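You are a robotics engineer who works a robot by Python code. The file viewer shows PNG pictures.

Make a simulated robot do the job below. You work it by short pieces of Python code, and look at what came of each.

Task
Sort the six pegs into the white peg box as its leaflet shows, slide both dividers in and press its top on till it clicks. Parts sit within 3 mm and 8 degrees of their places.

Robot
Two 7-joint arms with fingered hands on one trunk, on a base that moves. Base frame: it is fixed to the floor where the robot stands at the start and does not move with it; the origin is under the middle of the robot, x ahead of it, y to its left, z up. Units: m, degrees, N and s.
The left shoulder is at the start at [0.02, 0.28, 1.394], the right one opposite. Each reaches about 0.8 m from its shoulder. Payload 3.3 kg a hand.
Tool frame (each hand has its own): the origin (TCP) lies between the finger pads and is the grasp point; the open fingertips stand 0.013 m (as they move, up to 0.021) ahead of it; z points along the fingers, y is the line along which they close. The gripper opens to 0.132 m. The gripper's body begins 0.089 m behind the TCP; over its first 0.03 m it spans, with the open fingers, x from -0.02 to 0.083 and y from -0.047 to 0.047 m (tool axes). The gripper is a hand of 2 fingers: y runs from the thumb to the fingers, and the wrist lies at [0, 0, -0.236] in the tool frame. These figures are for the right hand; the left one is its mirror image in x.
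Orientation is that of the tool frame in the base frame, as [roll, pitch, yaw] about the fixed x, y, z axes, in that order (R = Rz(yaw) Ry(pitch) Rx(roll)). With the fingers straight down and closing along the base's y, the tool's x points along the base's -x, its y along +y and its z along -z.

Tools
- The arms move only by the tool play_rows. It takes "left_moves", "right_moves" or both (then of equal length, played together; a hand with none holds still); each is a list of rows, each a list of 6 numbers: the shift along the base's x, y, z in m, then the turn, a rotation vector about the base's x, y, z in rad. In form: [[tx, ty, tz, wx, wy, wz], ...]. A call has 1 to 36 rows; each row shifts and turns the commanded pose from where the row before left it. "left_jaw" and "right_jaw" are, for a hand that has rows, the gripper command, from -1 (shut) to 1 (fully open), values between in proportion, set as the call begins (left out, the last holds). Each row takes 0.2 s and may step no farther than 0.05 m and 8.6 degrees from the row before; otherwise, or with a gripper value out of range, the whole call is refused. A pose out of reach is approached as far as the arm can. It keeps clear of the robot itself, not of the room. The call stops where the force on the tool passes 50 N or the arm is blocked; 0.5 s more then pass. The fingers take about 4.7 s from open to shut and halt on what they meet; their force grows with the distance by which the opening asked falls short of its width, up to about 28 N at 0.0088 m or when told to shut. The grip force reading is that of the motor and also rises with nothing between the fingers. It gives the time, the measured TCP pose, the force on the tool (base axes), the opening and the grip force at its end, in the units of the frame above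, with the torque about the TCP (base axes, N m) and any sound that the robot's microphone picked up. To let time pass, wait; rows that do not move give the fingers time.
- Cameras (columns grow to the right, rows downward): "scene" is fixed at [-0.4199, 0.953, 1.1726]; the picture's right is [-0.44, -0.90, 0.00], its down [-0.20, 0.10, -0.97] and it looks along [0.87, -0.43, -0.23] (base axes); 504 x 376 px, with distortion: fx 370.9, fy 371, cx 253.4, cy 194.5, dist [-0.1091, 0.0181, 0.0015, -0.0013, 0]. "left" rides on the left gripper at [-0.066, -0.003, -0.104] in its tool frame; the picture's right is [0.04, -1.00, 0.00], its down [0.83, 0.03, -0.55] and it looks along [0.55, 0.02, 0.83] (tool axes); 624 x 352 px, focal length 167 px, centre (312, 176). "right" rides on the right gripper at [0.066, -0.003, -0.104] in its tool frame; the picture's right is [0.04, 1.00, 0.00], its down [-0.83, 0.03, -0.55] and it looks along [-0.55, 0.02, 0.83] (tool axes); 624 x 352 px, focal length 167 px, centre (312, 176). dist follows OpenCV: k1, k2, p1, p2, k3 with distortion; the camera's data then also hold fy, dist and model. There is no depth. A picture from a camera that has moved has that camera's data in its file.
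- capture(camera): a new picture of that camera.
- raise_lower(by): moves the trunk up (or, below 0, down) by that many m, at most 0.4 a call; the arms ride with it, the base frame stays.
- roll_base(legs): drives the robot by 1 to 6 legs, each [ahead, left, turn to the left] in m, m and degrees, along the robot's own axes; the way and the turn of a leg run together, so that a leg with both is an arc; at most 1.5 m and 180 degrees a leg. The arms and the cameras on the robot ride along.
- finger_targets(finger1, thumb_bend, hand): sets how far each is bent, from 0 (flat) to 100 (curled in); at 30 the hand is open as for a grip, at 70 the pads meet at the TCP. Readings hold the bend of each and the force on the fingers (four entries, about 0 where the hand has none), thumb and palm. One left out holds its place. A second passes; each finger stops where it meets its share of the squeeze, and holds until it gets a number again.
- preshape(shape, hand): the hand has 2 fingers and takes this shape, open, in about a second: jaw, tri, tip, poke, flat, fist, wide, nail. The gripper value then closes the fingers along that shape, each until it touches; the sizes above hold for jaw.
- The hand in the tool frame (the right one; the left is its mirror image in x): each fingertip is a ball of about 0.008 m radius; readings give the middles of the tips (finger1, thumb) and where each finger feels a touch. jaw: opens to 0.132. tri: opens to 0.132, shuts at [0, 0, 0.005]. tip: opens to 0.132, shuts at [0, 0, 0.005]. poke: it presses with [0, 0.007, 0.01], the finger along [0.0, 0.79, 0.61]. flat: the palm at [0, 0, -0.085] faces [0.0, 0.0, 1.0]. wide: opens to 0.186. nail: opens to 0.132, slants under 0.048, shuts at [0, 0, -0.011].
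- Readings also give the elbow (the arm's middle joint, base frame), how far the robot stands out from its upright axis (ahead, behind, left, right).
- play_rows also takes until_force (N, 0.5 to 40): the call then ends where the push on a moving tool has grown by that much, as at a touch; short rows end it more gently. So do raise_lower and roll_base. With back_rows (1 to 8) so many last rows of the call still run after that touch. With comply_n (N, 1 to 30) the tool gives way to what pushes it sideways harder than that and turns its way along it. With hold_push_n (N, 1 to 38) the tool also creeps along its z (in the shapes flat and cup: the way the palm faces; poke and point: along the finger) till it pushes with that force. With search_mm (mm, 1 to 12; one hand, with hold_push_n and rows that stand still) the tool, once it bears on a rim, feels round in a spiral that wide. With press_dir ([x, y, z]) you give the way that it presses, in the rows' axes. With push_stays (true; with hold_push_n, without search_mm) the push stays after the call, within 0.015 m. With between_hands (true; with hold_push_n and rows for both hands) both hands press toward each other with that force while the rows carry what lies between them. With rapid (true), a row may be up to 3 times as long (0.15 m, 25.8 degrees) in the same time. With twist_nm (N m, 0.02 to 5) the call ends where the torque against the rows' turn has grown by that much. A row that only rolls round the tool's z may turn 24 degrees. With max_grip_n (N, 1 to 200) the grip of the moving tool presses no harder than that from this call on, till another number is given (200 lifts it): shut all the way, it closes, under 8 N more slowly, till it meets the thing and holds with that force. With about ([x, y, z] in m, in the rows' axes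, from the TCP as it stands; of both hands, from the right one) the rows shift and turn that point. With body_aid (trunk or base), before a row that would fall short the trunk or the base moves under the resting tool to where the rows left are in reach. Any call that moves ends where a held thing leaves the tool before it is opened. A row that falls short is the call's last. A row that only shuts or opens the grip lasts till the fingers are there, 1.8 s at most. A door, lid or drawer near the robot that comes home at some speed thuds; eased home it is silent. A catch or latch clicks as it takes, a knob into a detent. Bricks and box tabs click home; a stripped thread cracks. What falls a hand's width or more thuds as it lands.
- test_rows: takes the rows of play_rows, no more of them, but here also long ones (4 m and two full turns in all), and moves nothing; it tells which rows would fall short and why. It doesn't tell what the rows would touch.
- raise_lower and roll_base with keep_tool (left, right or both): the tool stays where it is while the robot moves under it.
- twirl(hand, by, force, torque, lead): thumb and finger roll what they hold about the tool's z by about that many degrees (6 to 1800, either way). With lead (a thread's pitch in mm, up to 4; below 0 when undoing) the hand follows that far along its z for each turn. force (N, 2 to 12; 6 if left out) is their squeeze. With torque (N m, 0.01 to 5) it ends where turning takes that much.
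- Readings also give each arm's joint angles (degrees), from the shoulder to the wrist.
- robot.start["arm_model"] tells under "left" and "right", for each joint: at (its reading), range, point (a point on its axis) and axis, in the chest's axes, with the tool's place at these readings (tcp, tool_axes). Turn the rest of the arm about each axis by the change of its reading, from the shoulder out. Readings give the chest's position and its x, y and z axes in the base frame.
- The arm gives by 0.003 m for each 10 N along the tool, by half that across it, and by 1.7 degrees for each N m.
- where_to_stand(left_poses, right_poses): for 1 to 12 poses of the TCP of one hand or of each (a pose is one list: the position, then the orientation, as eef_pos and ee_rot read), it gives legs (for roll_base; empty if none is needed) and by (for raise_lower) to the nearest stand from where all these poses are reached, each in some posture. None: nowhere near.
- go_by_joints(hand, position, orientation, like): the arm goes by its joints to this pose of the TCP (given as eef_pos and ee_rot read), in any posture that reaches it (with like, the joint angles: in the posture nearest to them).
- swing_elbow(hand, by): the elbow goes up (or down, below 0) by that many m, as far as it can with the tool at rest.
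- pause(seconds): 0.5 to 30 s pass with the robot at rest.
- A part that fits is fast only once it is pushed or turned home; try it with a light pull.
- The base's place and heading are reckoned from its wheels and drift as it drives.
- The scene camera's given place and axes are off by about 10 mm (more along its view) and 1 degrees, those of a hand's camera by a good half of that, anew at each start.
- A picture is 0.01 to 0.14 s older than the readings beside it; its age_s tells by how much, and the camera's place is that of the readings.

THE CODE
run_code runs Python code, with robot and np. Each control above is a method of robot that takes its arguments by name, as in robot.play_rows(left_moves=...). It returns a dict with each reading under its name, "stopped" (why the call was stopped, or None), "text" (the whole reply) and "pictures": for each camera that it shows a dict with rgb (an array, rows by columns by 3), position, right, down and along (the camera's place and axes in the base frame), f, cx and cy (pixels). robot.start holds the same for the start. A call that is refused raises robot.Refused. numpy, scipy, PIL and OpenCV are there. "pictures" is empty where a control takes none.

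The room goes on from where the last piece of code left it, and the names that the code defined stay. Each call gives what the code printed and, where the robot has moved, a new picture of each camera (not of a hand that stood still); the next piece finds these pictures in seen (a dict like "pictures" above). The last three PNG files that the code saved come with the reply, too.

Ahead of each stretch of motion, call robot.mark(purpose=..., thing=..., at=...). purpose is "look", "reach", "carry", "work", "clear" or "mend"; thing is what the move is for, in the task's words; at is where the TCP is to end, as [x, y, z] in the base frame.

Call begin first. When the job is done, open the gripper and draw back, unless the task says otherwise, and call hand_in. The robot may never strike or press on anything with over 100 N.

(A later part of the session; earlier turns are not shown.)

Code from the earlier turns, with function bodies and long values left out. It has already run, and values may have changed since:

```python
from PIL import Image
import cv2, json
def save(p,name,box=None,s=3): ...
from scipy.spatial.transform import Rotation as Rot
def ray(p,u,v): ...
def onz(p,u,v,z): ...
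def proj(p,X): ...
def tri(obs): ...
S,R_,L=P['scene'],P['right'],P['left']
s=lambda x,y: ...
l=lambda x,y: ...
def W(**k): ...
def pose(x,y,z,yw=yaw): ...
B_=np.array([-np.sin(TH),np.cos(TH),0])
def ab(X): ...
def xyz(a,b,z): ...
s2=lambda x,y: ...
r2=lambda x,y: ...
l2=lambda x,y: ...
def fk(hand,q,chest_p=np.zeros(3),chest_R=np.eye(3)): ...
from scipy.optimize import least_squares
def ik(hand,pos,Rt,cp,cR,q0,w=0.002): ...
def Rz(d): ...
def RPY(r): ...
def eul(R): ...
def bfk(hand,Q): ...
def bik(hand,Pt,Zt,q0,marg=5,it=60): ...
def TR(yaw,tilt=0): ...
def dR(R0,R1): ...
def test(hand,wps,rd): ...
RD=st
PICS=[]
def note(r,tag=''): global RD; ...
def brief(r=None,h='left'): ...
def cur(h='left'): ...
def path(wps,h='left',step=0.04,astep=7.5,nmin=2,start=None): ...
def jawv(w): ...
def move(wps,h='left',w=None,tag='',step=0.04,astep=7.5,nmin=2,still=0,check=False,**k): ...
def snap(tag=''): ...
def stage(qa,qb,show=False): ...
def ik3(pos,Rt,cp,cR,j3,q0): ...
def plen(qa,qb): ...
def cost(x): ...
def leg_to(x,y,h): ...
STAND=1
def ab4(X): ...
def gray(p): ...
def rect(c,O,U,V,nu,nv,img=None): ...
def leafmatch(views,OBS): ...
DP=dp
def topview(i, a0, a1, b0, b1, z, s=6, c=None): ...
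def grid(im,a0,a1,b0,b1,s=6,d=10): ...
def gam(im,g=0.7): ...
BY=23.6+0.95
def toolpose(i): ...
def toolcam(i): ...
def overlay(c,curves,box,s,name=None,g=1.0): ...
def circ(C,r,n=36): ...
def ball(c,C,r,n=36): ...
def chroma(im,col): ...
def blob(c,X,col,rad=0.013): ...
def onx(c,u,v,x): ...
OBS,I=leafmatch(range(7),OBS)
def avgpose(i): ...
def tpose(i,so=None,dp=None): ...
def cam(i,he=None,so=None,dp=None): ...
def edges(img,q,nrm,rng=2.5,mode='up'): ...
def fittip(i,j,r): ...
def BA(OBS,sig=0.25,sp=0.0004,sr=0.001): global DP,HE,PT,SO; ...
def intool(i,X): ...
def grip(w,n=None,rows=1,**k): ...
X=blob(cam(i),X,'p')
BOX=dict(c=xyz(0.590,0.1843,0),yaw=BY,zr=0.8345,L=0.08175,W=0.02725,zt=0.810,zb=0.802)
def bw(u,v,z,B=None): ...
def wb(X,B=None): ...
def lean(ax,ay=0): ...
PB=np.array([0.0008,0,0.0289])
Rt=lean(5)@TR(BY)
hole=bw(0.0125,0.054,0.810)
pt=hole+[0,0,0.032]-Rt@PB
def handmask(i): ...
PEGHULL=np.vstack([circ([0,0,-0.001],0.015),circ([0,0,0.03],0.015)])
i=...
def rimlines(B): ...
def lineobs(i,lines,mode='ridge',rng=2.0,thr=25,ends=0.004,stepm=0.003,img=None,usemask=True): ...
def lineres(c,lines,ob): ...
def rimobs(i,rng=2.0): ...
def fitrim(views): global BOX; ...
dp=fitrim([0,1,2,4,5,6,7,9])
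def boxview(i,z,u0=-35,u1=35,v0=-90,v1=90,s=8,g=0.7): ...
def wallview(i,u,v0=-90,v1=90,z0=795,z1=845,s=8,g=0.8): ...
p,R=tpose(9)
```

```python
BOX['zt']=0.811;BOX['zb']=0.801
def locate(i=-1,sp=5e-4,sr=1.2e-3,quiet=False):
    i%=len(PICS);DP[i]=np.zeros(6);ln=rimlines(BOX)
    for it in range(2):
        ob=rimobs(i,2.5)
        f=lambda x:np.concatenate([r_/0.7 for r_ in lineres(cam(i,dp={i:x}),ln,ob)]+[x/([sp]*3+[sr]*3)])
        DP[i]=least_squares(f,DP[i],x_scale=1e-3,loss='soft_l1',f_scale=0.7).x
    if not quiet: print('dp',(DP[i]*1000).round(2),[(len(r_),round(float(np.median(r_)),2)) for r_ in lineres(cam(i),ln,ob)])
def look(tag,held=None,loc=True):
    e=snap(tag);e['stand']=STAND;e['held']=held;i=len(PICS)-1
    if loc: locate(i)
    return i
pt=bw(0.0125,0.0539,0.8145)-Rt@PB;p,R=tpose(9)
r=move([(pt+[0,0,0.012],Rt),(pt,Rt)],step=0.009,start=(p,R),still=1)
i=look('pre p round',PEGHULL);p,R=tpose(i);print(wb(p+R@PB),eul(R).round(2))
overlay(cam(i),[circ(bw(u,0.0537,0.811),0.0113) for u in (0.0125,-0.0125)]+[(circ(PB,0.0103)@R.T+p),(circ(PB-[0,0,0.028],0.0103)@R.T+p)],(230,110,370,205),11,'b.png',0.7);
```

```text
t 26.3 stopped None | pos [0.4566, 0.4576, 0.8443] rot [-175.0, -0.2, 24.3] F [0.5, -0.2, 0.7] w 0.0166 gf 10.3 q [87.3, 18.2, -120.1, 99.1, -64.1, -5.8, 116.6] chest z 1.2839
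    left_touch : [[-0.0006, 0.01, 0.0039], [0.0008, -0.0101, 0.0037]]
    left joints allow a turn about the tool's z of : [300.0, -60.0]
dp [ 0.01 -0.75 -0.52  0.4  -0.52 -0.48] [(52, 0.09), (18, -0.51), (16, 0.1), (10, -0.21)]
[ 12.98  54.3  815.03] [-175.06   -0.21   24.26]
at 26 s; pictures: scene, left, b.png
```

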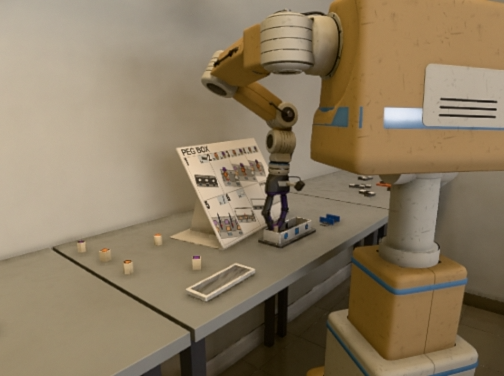

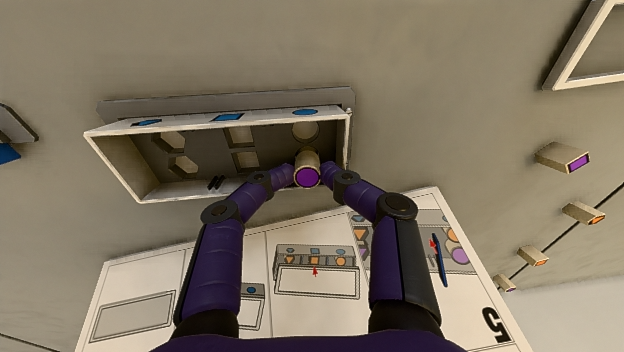

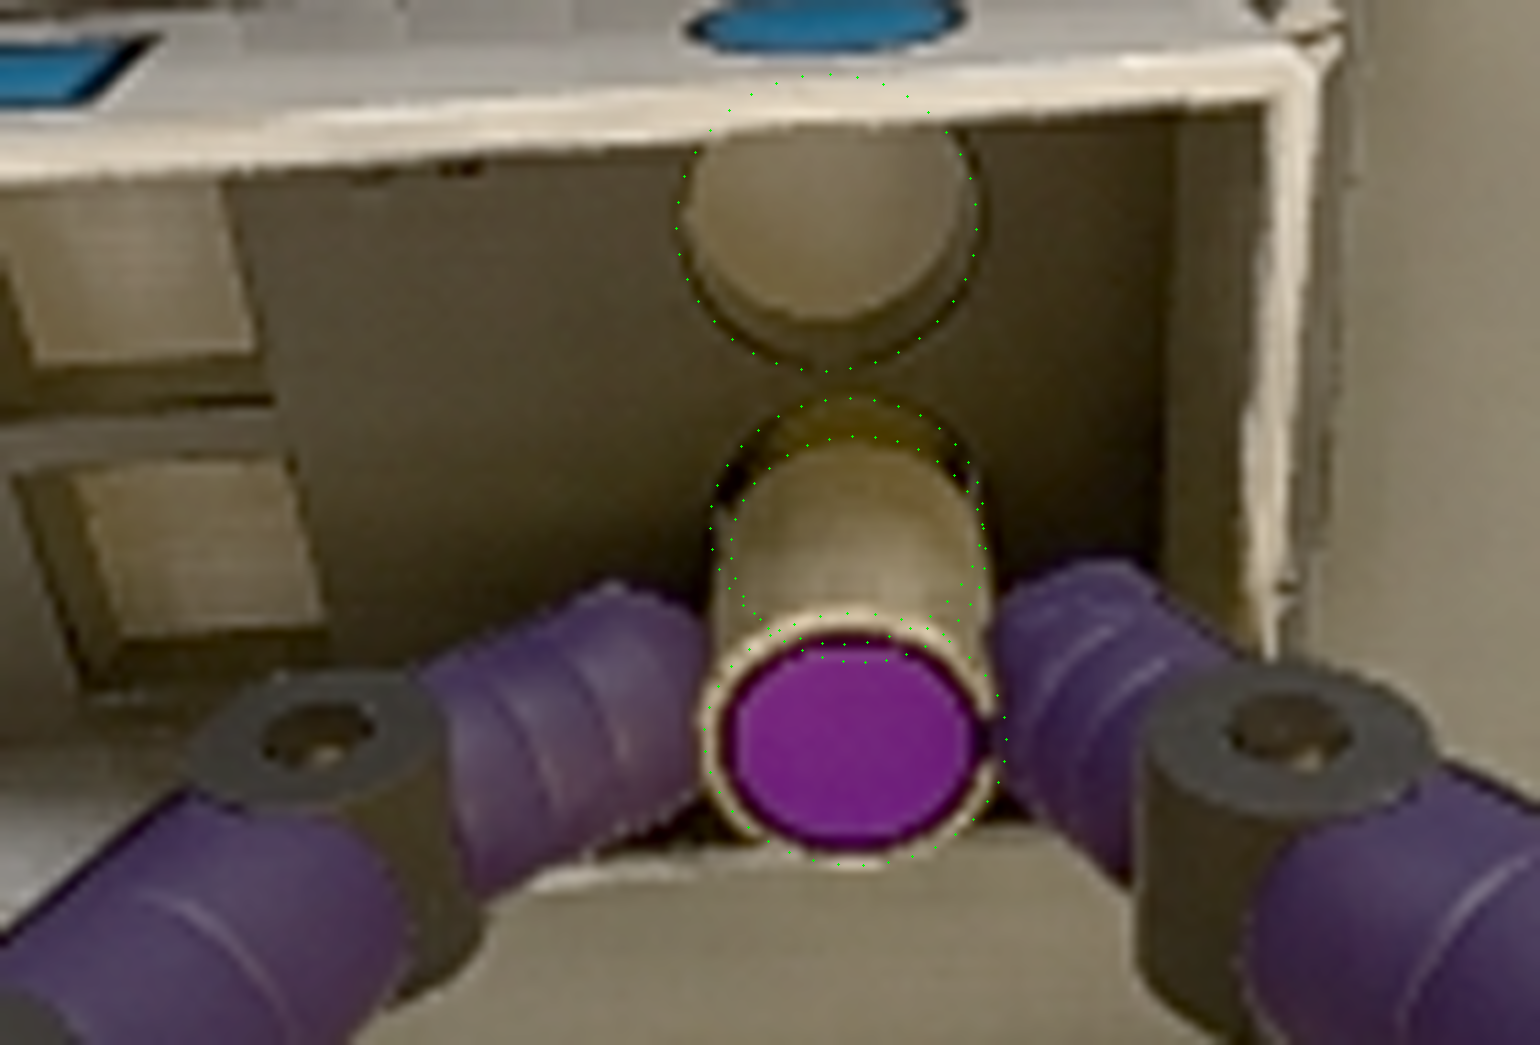

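```python
def rel(steps,w=None,**k):
    Q=Rz(BOX['yaw']);rows=[np.r_[Q@np.array(s_[:3])/1000,Q@np.radians(s_[3:6]) if len(s_)>3 else np.zeros(3)].tolist() for s_ in steps]
    if w is not None: k['left_jaw']=-1 if w==0 else jawv(w)
    r=note(robot.play_rows(left_moves=rows,**k));brief();return r
r=rel([(-0.5,-0.2,-2),(0,0,-3),(0,0,-3),(0,0,-2.5)],until_force=3)
i=look('in p round',PEGHULL);p,R=tpose(i);print(wb(p+R@PB),eul(R).round(2))
overlay(cam(i),[circ(bw(u,0.0537,0.811),0.0113) for u in (0.0125,-0.0125)]+[(circ(PB-[0,0,0.028],0.0103)@R.T+p)],(230,110,370,205),11,'b.png',0.7);
```

```text
t 27.5 stopped None | pos [0.4559, 0.4571, 0.8341] rot [-175.0, -0.2, 24.3] F [-0.7, 0.1, 0.1] w 0.0166 gf 9.6 q [85.9, 17.7, -120.5, 97.6, -63.3, -6.5, 115.7] chest z 1.2839
    left_touch : [[0.0001, 0.0094, 0.0053], [0.001, -0.01, 0.0038]]
    left joints allow a turn about the tool's z of : [300.0, -60.0]
dp [ 0.42 -0.18  0.19  0.18 -1.4   0.24] [(50, 0.08), (22, -0.81), (16, 0.21), (9, -0.2)]
[ 12.34  54.37 805.41] [-175.04   -0.27   24.3 ]
at 27 s; pictures: scene, left, b.png
```

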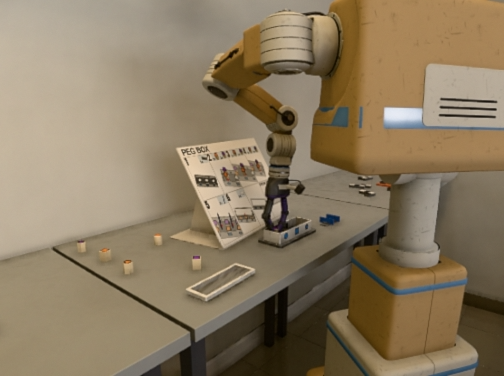

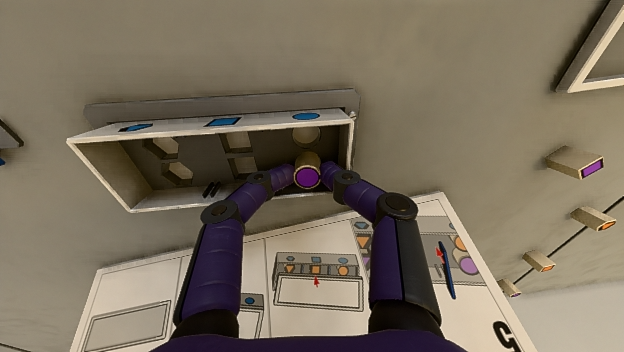

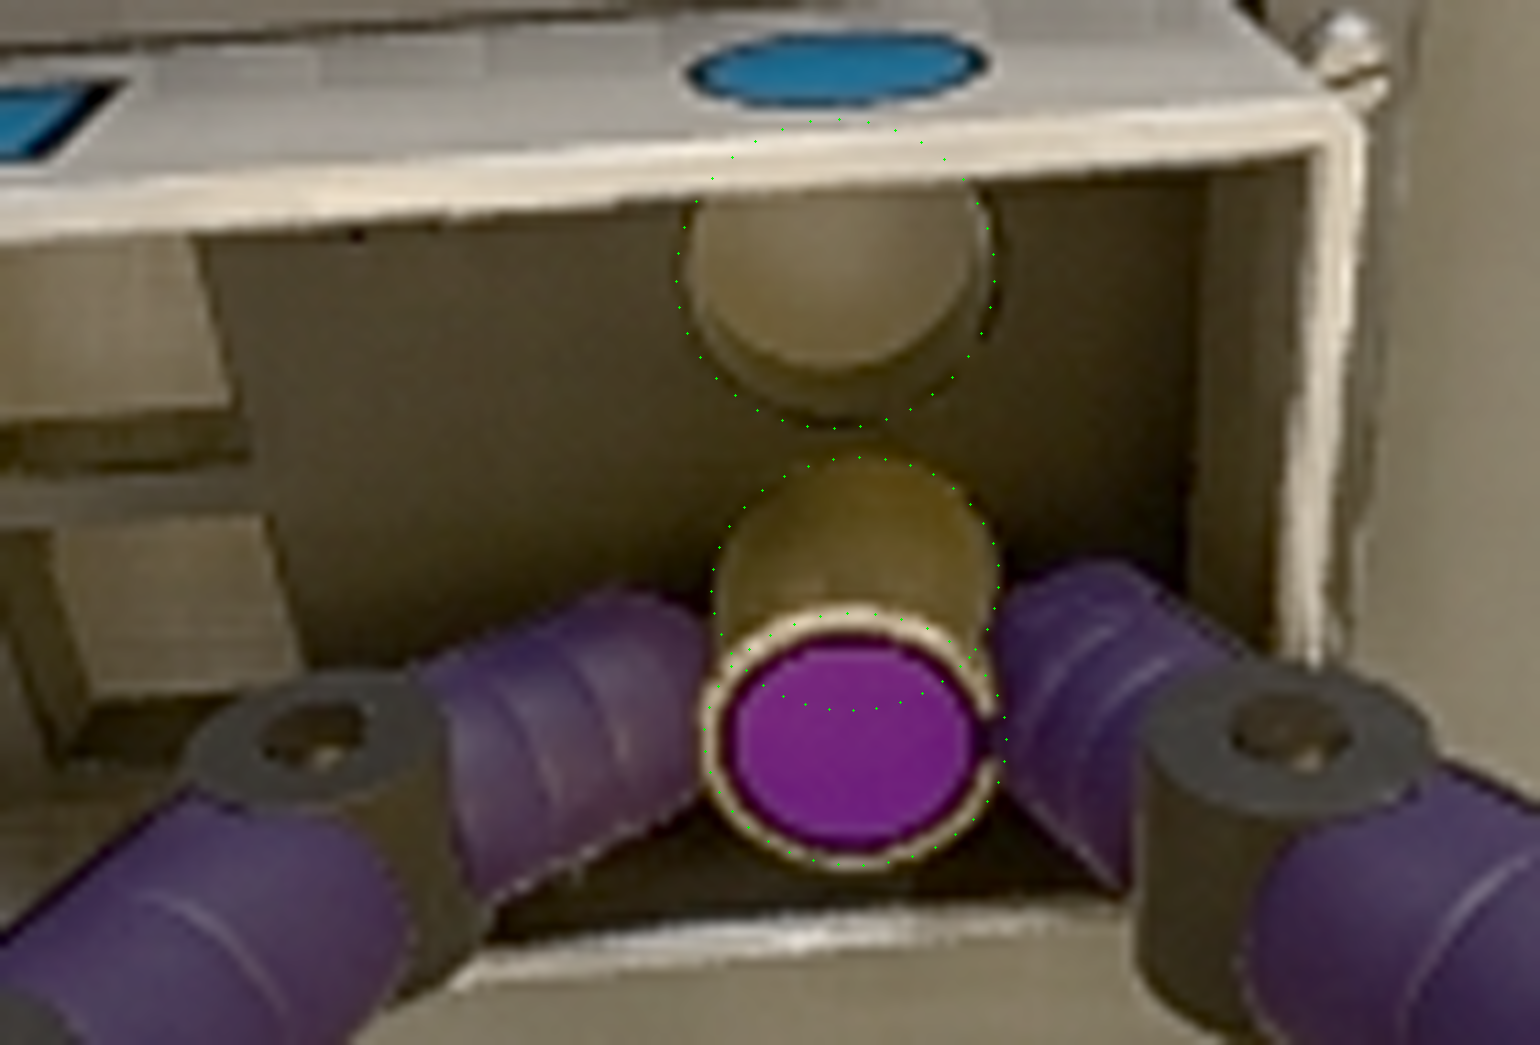

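```python
p,R=tpose(-1)
robot.mark(purpose='clear',thing='purple round peg',at=(p+[0,0,0.04]).tolist())
r=rel([(0,-0.5,-0.7),(0,-0.3,0),(0,0,0)],w=0.0235);print(r['left_fingertips'],r['left_finger forces'])
i1=look('rel p round',PEGHULL)
r=rel([(0,0,5),(0,0,15),(0,0,20)])
i=look('above p round')
ob=[(cam(j),*proj(cam(j),blob(cam(j),bw(0.0125,0.0537,0.830),'p',0.011))[0]) for j in (i1,i)]
X,e=tri(ob);print(wb(X),e,wb(onz(*ob[1],0.829)))
overlay(cam(i),[circ(bw(0.0125,0.0537,0.829),0.0103)],(230,90,370,185),11,'b.png',0.7);
# scene camera correction
sp_={'p round':s(1463,551),'p sq':s(783,686),'o hex':s(438,708),'o sq':s(325,650),'FL':s(1203,570),'BL':s(1120,548),'FR':s(1358,501),'leafBL':s(917,640),'leafTL':s(682,140),'leafBR':s(1248,460),'leafTR':s(1070,88)}
for k in ('p sq','o hex','o sq','p hex'): PT[k]=onz(cam(5),*OBS[k][5],0.826);print(k,ab4(PT[k]))
def scam(x):
    C=np.stack([S['right'],S['down'],S['along']],1)@Rot.from_rotvec(x[3:]).as_matrix()
    return dict(S,position=S['position']+x[:3],right=C[:,0],down=C[:,1],along=C[:,2])
o=least_squares(lambda x:np.r_[(proj(scam(x),[PT[k] for k in sp_])-[v[1:] for v in sp_.values()]).ravel()/0.6,x/([0.012]*3+[0.02]*3)],np.zeros(6));SC=scam(o.x);print(o.x.round(4),np.std(o.fun))
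PT['o round']=onz(SC,*s(590,574)[1:],0.826);print('o round',ab4(PT['o round']),'p hex',ab4(onz(SC,*s(207,608)[1:],0.826)))
print('foot',[ab4(onz(SC,*s(*q)[1:],0.80)) for q in ((652,583),(750,547),(893,640))])
```

```text
t 28.6 stopped None | pos [0.4574, 0.4553, 0.8328] rot [-175.1, -0.1, 24.1] F [0.6, -0.9, 0.0] w 0.0226 gf 0.0 q [85.8, 17.5, -120.6, 97.4, -63.2, -6.6, 115.7] chest z 1.2839
    left_touch : [None, [-0.0002, -0.0306, -0.0002]]
    left joints allow a turn about the tool's z of : [300.0, -60.0]
[[0.0005, 0.0201, 0.0049], [0.0, -0.0193, 0.0041]] [0.0, 0.1, 0.0, 0.0, 1.1, 0.1]
dp [-0.04 -0.21  0.5   1.02 -1.6  -0.13] [(48, 0.1), (25, -0.71), (16, 0.24), (9, -0.29)]
t 29.7 stopped None | pos [0.4559, 0.4565, 0.8737] rot [-175.0, -0.1, 24.3] F [-0.3, 1.5, 0.4] w 0.0228 gf 0.0 q [91.7, 19.1, -118.9, 103.6, -66.3, -3.3, 119.6] chest z 1.2839
    left joints allow a turn about the tool's z of : [300.0, -50.0]
dp [ 0.55 -0.5   0.7   0.07 -0.29 -0.63] [(52, 0.12), (27, -0.21), (16, 0.1), (14, -0.09)]
[  9.83  51.5  834.11] [array([2.9, 0.1]), array([-2.3, -0.1])] [ 12.56  53.91 829.  ]
p sq [622.6 512.3 826. ]
o hex [721.1 633.8 826. ]
o sq [828.9 634.2 826. ]
p hex [933.5 648.8 826. ]
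[-0.0031  0.0009 -0.0065 -0.0004 -0.0041 -0.0049] 0.4872024219834631
o round [824.9 477.  826. ] p hex [931.4 648.  826. ]
foot [array([847.7, 418.7, 800. ]), array([856.3, 336.7, 800. ]), array([675.6, 388.7, 800. ])]
at 30 s; pictures: scene, left, b.png
```

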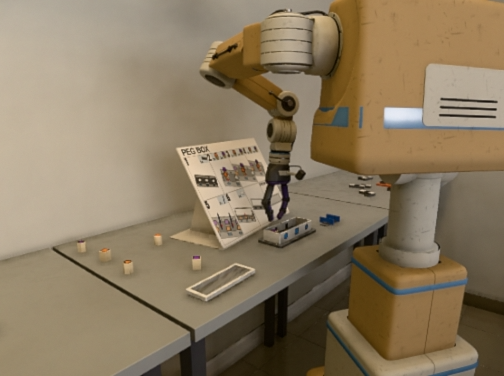

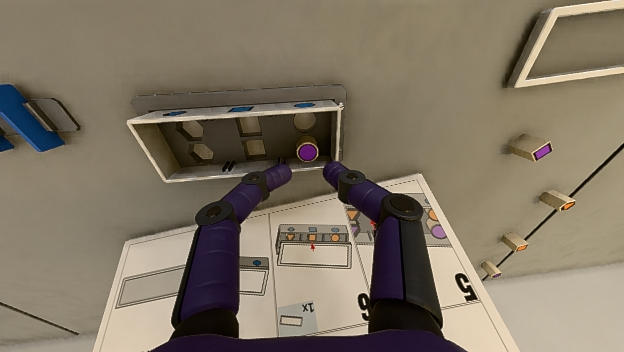

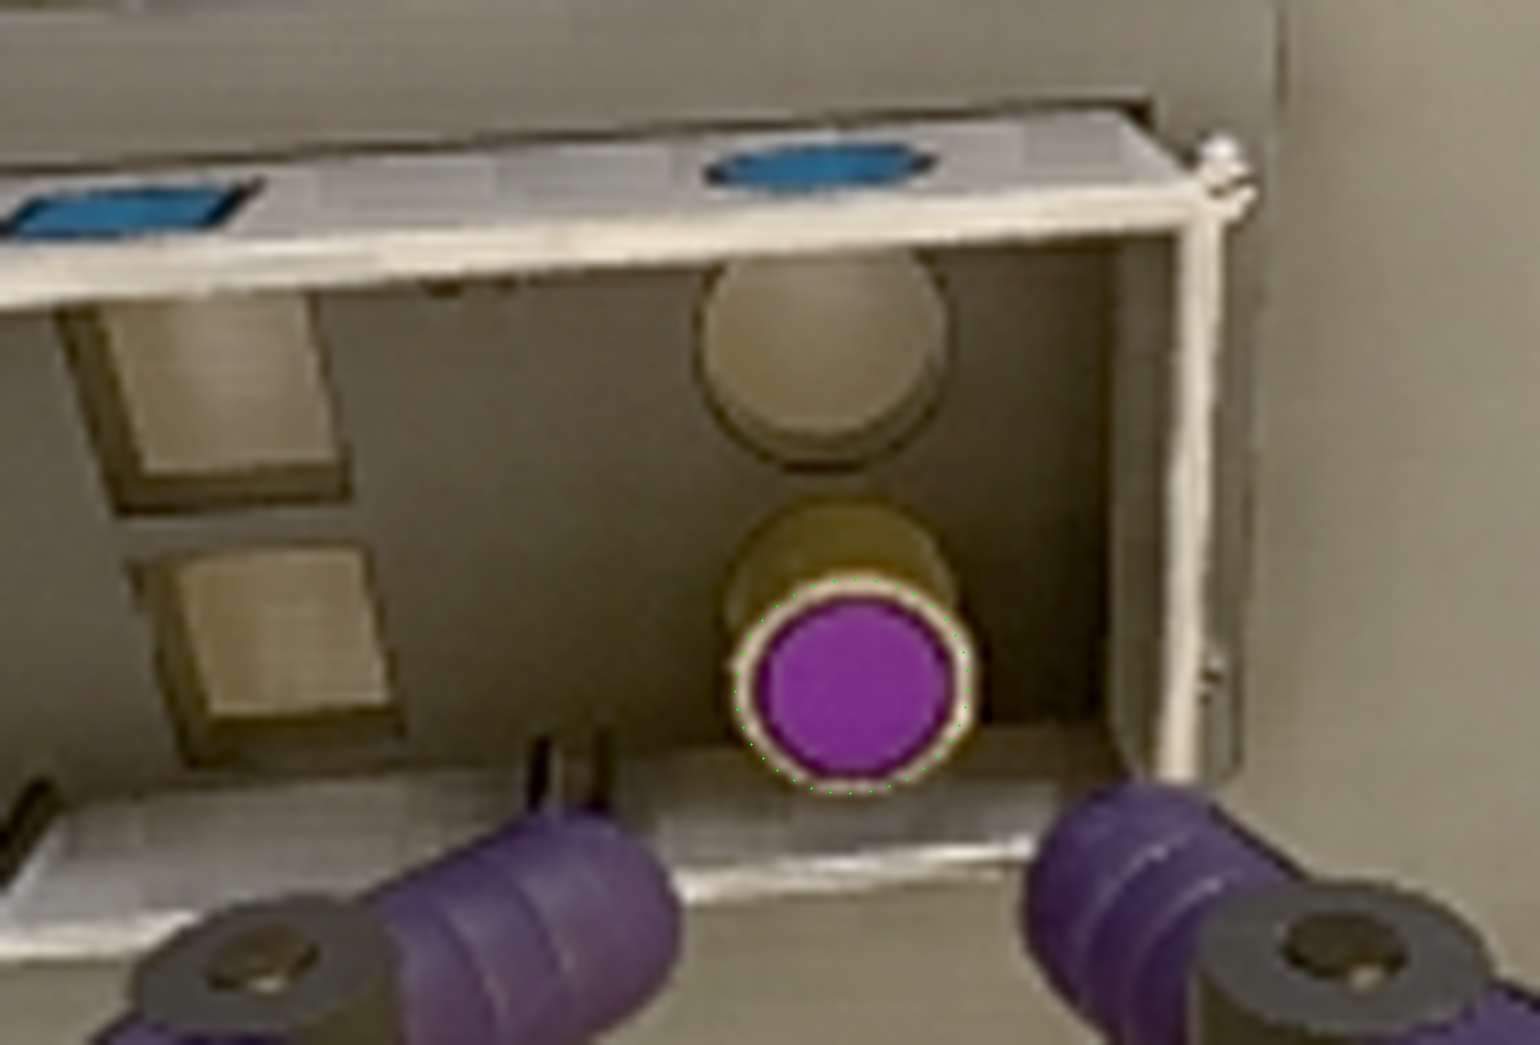

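```python
LQ=np.array([PT['leafBL']+(PT['leafBR']-PT['leafBL'])*u+(PT['leafTL']-PT['leafBL'])*v for u in np.linspace(0,1,60) for v in np.linspace(0,1,45)])
SPH=[([0,0,0.02],0.018)]+[([0,sg*y,z],r_) for sg in (1,-1) for y,z,r_ in ((0.025,0.005,0.01),(0.04,-0.015,0.012),(0.05,-0.046,0.016))]+[([0,0,-0.11],0.05),([0,0,-0.17],0.04),([0,0,-0.236],0.055),([-0.068,0,-0.108],0.025)]
def clearance(wps,start=None,**k):
    p,R=start or cur();best=9
    for row in path(wps,start=(p,R),step=0.01,astep=3):
        p=p+row[:3];R=Rot.from_rotvec(row[3:]).as_matrix()@R
        best=min(best,min(np.linalg.norm(LQ-(p+R@np.array(c)),axis=1).min()-r_ for c,r_ in SPH))
    return round(best,3)
Rg=TR(23.6-45,10);X=PT['o round']
wps=[(xyz(0.61,0.38,0.885),TR(23.6-18,2)),(xyz(0.68,0.49,0.885),TR(23.6-35,6)),(xyz(0.77,0.50,0.878),Rg),(X+[0,0,0.035],Rg)]
print(clearance(wps))
robot.mark(purpose='reach',thing='orange round peg',at=X.tolist())
if clearance(wps)>0.02:
    r=move(wps,w=0.034,step=0.035,start=tpose(-1),check=True,still=1)
    i=look('over o round',loc=False)
    X=blob(cam(i),X,'o');print(ab4(X),intool(i,X))
    overlay(cam(i),[circ(X,0.0103),circ(X-[0,0,0.028],0.0103)],(250,115,370,195),12,'b.png');
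```

```text
0.038
t 33.6 stopped None | pos [0.5654, 0.7672, 0.8612] rot [179.8, -10.1, -21.1] F [0.3, -0.5, 0.3] w 0.0332 gf 0.0 q [90.3, 69.8, -121.7, 84.1, -48.0, 2.1, 6.5] chest z 1.2826
    left joints allow a turn about the tool's z of : [180.0, -170.0]
[824.8 477.  826. ] [-7.5  -0.33 34.38]
at 34 s; pictures: scene, left, b.png
```

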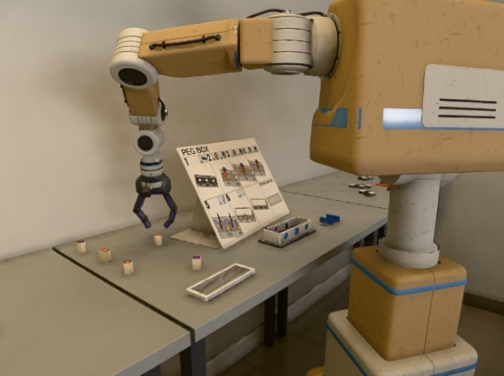

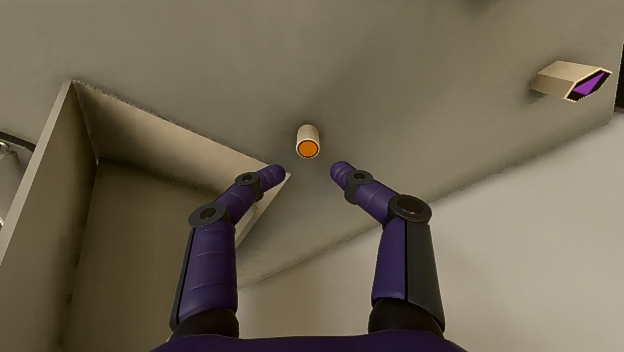

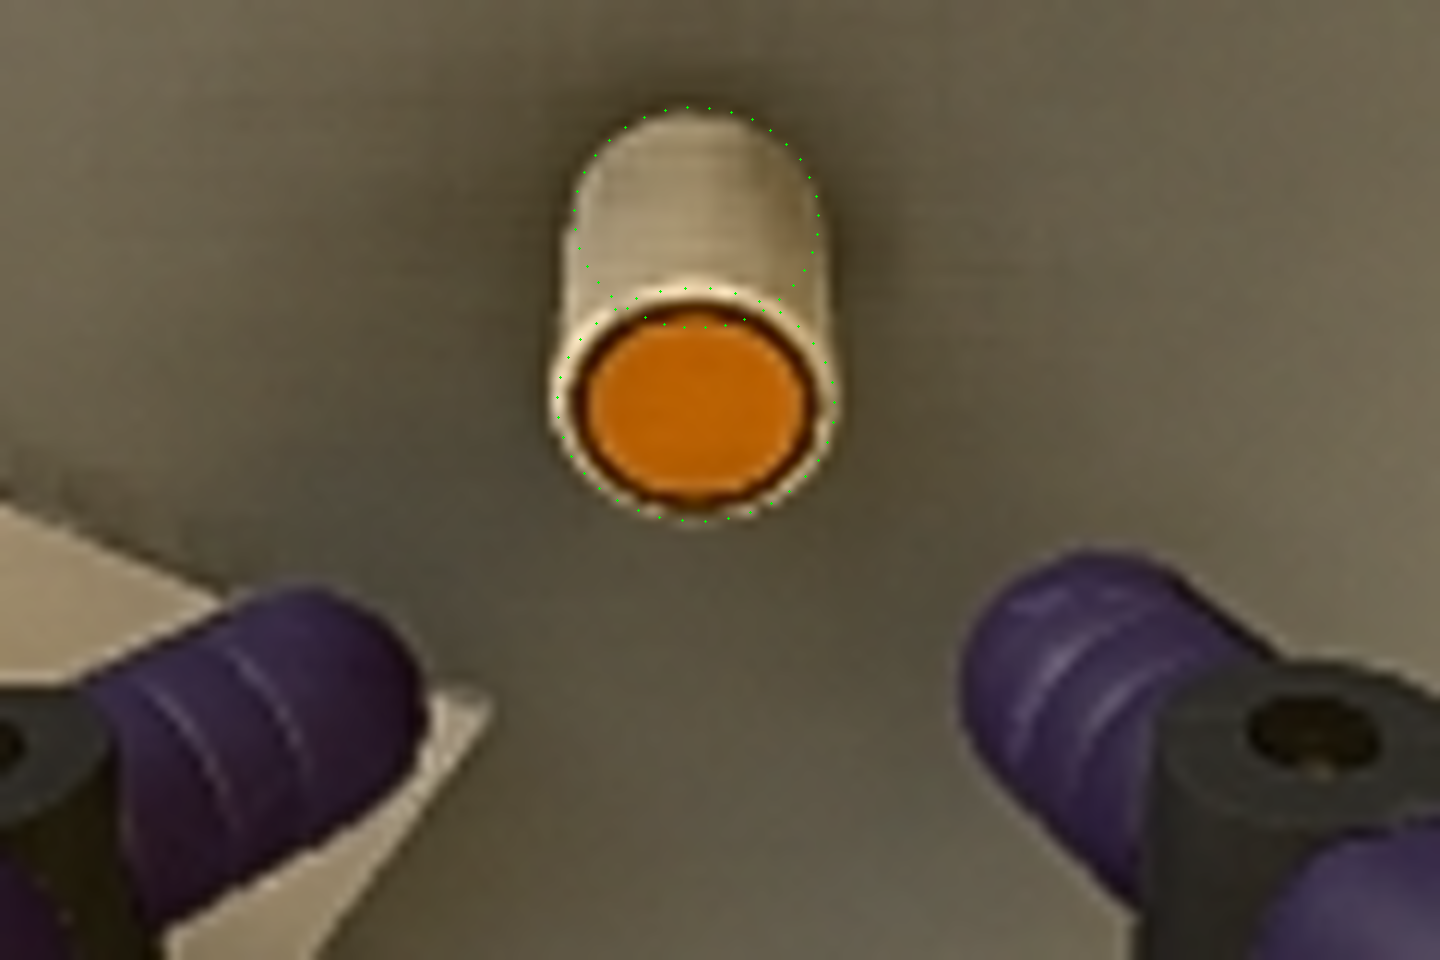

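```python
BC=np.array([0,0,0.0047])
def descend(X,Rg,col,depth=0.0045,w=None,off=(0,0,0),fit=None):
    i0=len(PICS)-1;fit=fit or (lambda c,X:blob(c,X,col))
    r=move([(X+off-[0,0,depth]-Rg@BC,Rg)],w=w,step=0.012,start=tpose(i0),still=1)
    i=look('at',loc=False);X1=fit(cam(i),X);p,R=tpose(i)
    T_,e=tri([(cam(i0),*proj(cam(i0),X)[0]),(cam(i),*proj(cam(i),X1)[0])])
    err=(X1+off-[0,0,depth]-p-R@BC)*1000;print('peg',ab4(X1),'tri',ab4(T_),'err',err.round(2))
    return X1,err
X,err=descend(X,Rg,'o',w=0.029)
if np.abs(err).max()<1.6:
    grip(0,10,rows=2)
    i=look('grip o round',loc=False);X=blob(cam(i),X,'o');p,R=tpose(i)
    PTOP=R.T@(X-p);PB=R.T@(X-[0,0,0.028]-p);RP=R.T;print(PTOP*1000,PB*1000)
overlay(cam(-1),[circ(X,0.0103),circ(X-[0,0,0.028],0.0103)],(250,125,370,205),12,'b.png');
```

```text
t 34.8 stopped None | pos [0.5648, 0.7669, 0.8267] rot [-179.8, -9.9, -21.3] F [-0.1, 0.0, -0.2] w 0.0297 gf 0.1 q [83.5, 66.7, -122.0, 79.8, -41.6, 2.3, 6.5] chest z 1.2826
    left joints allow a turn about the tool's z of : [180.0, -180.0]
peg [824.2 477.4 826. ] tri [825.7 475.9 823.8] err [-0.95  0.22 -0.4 ]
t 36.2 stopped None | pos [0.5647, 0.7668, 0.8268] rot [-179.8, -9.9, -21.3] F [0.1, 0.1, -0.8] w 0.0166 gf 9.8 q [83.5, 66.7, -122.0, 79.8, -41.6, 2.2, 6.5] chest z 1.2825
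    left_mean force : [-0.09, 0.12, 0.2]
    left_touch : [[-0.001, 0.0089, 0.0051], [-0.0013, -0.0112, 0.0039]]
    right_mean force : [-0.02, -0.21, -0.11]
    left joints allow a turn about the tool's z of : [180.0, -180.0]
   tips [[0.0012, 0.0154, 0.005], [0.0004, -0.0172, 0.004]] [8.9, 0.0, 0.0, 0.1, 8.6, 0.0] [66.0, 64.0]
[-0.00563643 -0.16313064  0.64205685] [-4.82294991 -0.09554993 28.22445928]
at 36 s; pictures: scene, left, b.png
```

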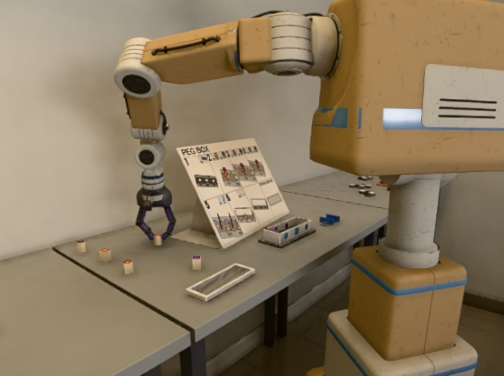

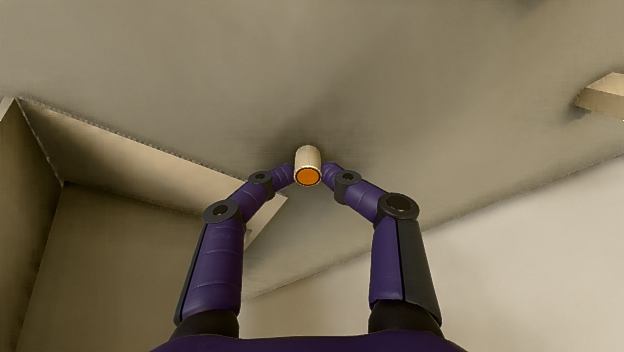

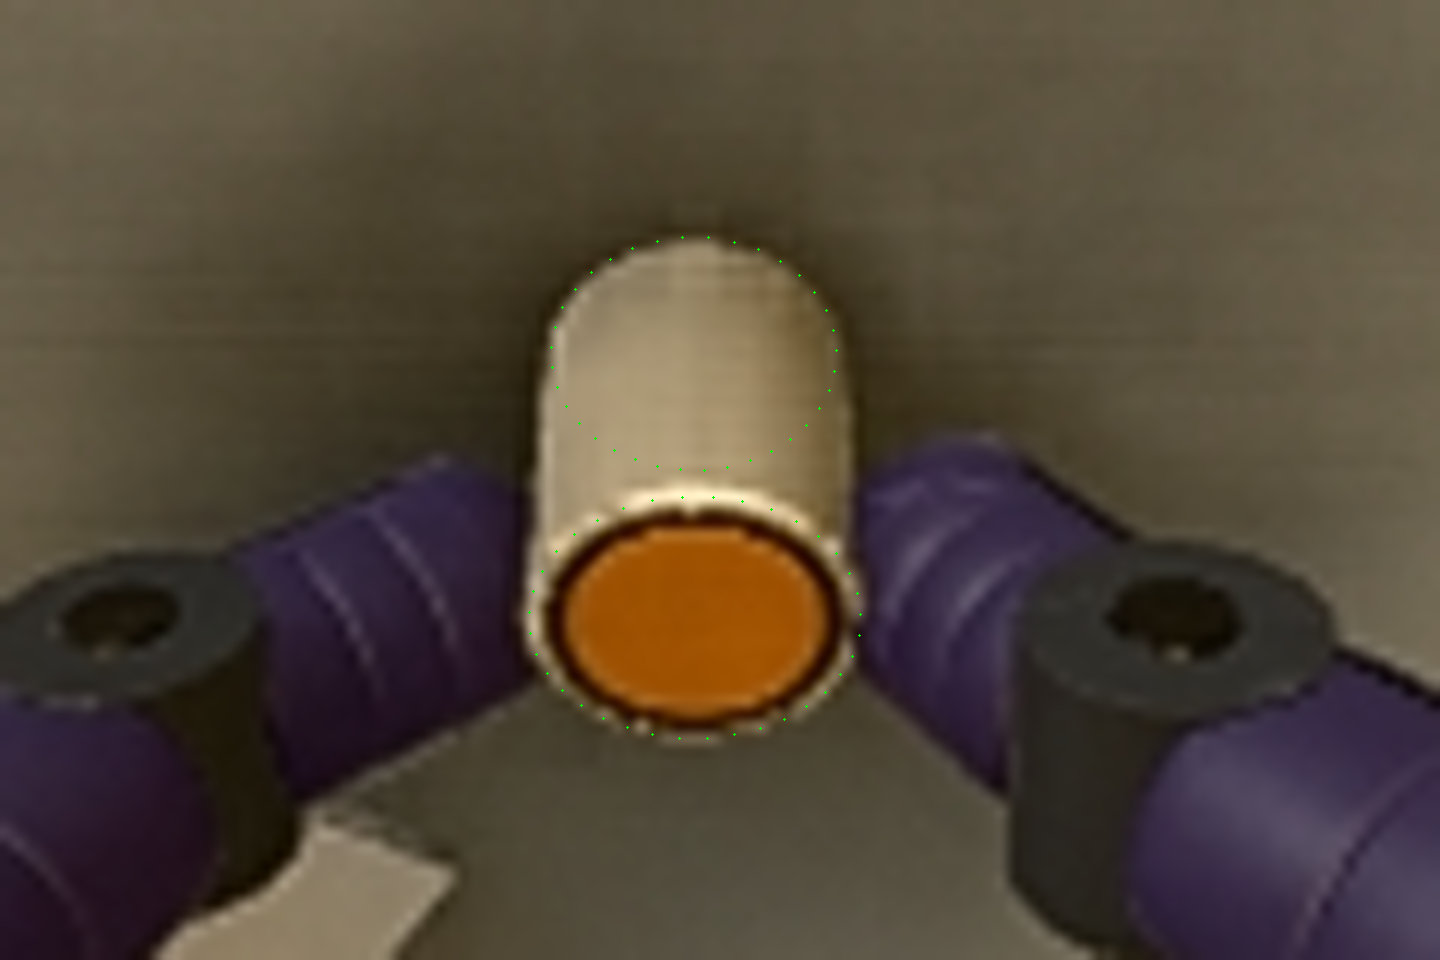

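```python
BY=BOX['yaw']
def pegcurves(i,r=0.0103):
    p,R=tpose(i);return [(circ([0,0,0],r)@RP.T+c)@R.T+p for c in (PTOP,PB)]
def hull(): return np.vstack([circ([0,0,0],0.015)@RP.T+c for c in (PTOP,PB)])
Rt=lean(5.5)@TR(BY,10);hole=bw(-0.0125,0.0539,0.811);pt=hole+[0,0,0.03]-Rt@PB
p,R=tpose(-1)
wps=[(p+[0,0,0.018],R),(xyz(0.77,0.50,0.875),Rg),(xyz(0.68,0.48,0.888),TR(23.6-35,10)),(xyz(0.60,0.37,0.888),TR(23.6-18,10)),(pt+[0,0,0.008]+0.02*B_,Rt),(pt,Rt)]
print(clearance(wps))
robot.mark(purpose='carry',thing='orange round peg',at=(hole-[0,0,0.006]-Rt@PB).tolist())
if clearance(wps)>0.02:
    r=move(wps,step=0.033,start=(p,R),check=True,still=1)
    i=look('hover o round',hull());p,R=tpose(i);print(wb(p+R@PB),eul(R).round(2))
    overlay(cam(i),[circ(bw(-0.0125,0.0537,0.811),0.0113)]+pegcurves(i),(230,110,370,205),11,'b.png',0.7);
```

```text
0.032
t 40.4 stopped None | pos [0.4341, 0.4466, 0.8695] rot [-174.4, -9.8, 23.3] F [-0.3, 0.2, 0.4] w 0.0165 gf 10.1 q [93.5, 8.1, -123.6, 111.5, -69.0, -11.7, 137.9] chest z 1.2806
    left_touch : [[-0.0007, 0.0086, 0.0054], [-0.0002, -0.0111, 0.0041]]
    left joints allow a turn about the tool's z of : [310.0, -40.0]
dp [-0.2  -0.3  -0.65  0.59  0.26 -2.29] [(52, 0.19), (13, -0.1), (16, 0.1), (7, -0.2)]
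[-12.63  54.36 840.14] [-174.41   -9.81   23.2 ]
at 40 s; pictures: scene, left, b.png
```

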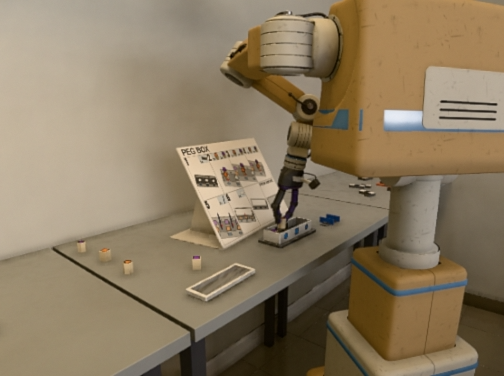

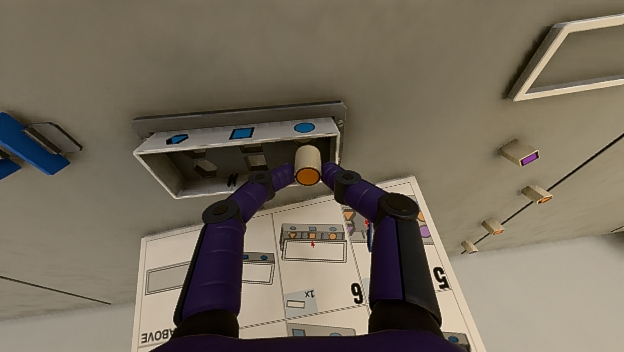

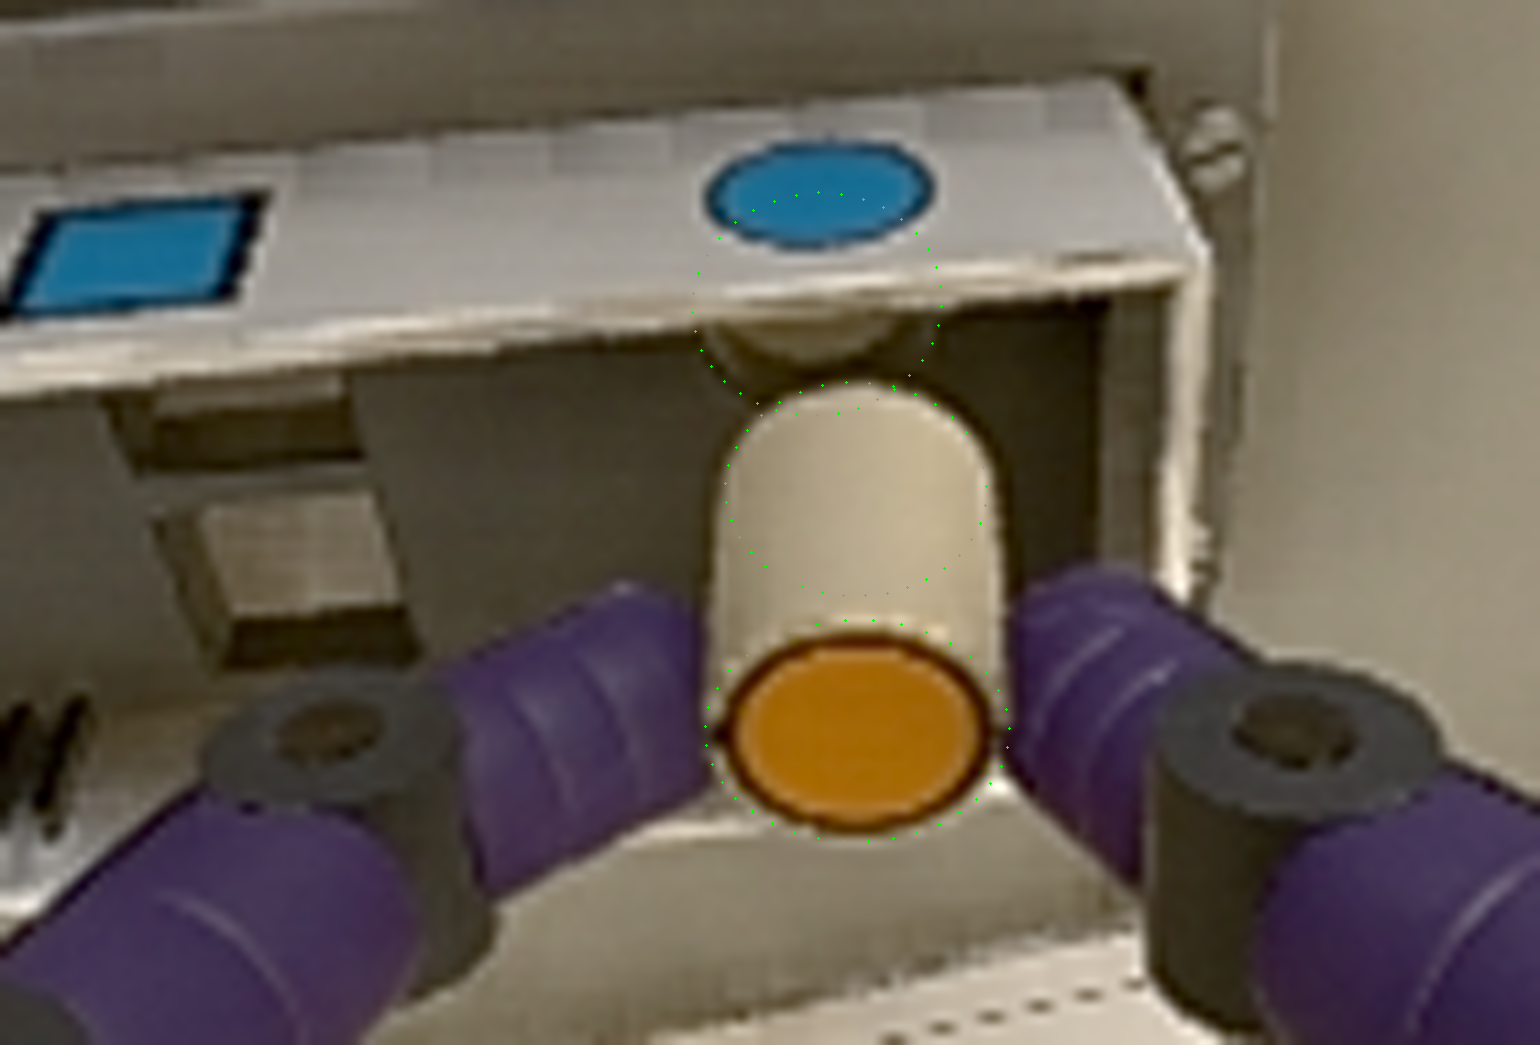

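```python
def insert(u,v,zend=805.0,tol=1.0):
    p,R=tpose(-1);b=wb(p+R@PB);dz=815.5-b[2]
    rel([((u-b[0])*.7,(v-b[1])*.7,dz*0.25),((u-b[0])*.3,(v-b[1])*.3,dz*0.35),(0,0,dz*0.27),(0,0,dz*0.13)])
    i=look('pre',hull());p,R=tpose(i);b=wb(p+R@PB);print(b)
    if max(abs(u-b[0]),abs(v-b[1]))>2 or np.linalg.norm(RD['left_ft_force'])>3: return False
    dz=zend-b[2]+2
    r=rel([((u-b[0])*.8,(v-b[1])*.8,-2)]+[(0,0,dz/3)]*3,until_force=3)
    i=look('in',hull());p,R=tpose(i);b=wb(p+R@PB);print(b)
    return (not r['stopped']) and b[2]<807 and np.linalg.norm(r['left_ft_force'])<2.5
def release(name,u,v,col,w=0.0235,sh=(0,-0.8)):
    p,R=tpose(-1);robot.mark(purpose='clear',thing=name,at=(p+[0,0,0.04]).tolist())
    r=rel([(sh[0]*.6,sh[1]*.6,-0.5),(sh[0]*.4,sh[1]*.4,0),(0,0,0)],w=w);print(r['left_fingertips'],r['left_finger forces'])
    r=rel([(0,0,5),(0,0,15),(0,0,20)])
    i=look('above '+name);X=blob(cam(i),bw(u/1e3,v/1e3,0.829),col,0.011);print('seated top',wb(X));return i
ok=insert(-12.5,53.9);print(ok)
overlay(cam(-1),[circ(bw(-0.0125,0.0537,0.811),0.0113)]+pegcurves(-1),(230,110,370,205),8,'a.png',0.7)
if ok:
    i=release('orange round peg',-12.5,53.7,'o')
    overlay(cam(i),[circ(bw(u,0.0537,0.829),0.0103) for u in (0.0125,-0.0125)],(230,100,370,195),11,'b.png',0.7)
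```

```text
t 41.6 stopped None | pos [0.4335, 0.4474, 0.8433] rot [-174.4, -9.8, 23.3] F [-0.8, 0.0, -0.2] w 0.0165 gf 10.3 q [89.6, 7.4, -125.3, 107.6, -67.2, -14.4, 135.5] chest z 1.2806
    left_touch : [[-0.0005, 0.0089, 0.0051], [-0.0013, -0.0109, 0.0041]]
    left joints allow a turn about the tool's z of : [310.0, -40.0]
dp [ 0.33 -0.76  0.78  0.15 -0.06 -0.98] [(42, 0.18), (23, 0.02), (16, -0.04), (2, -0.21)]
[-13.14  54.52 815.05]
t 43.1 stopped stopped in row 4 (left hand): the force on the tool changed by as much as was asked; the commanded pose now lies on the row's line, as far along as the tool got | pos [0.4355, 0.4461, 0.8384] rot [-174.4, -9.8, 23.3] F [-0.8, -0.5, 0.6] w 0.016 gf 9.6 q [88.6, 7.3, -125.7, 106.0, -66.6, -14.8, 134.2] chest z 1.2806
    left_touch : [[-0.0021, 0.0099, 0.0041], [-0.0015, -0.0107, 0.0034]]
    left joints allow a turn about the tool's z of : [310.0, -40.0]
    stopped in row 4 (left hand) : the force on the tool changed by as much as was asked; the commanded pose now lies on the row's line, as far along as the tool got
dp [-0.07 -0.15 -0.88  0.38  0.13 -0.58] [(38, 0.19), (26, -0.02), (16, 0.08), (2, -0.18)]
[-11.3   53.79 808.23]
False
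at 43 s; pictures: scene, left, a.png
```

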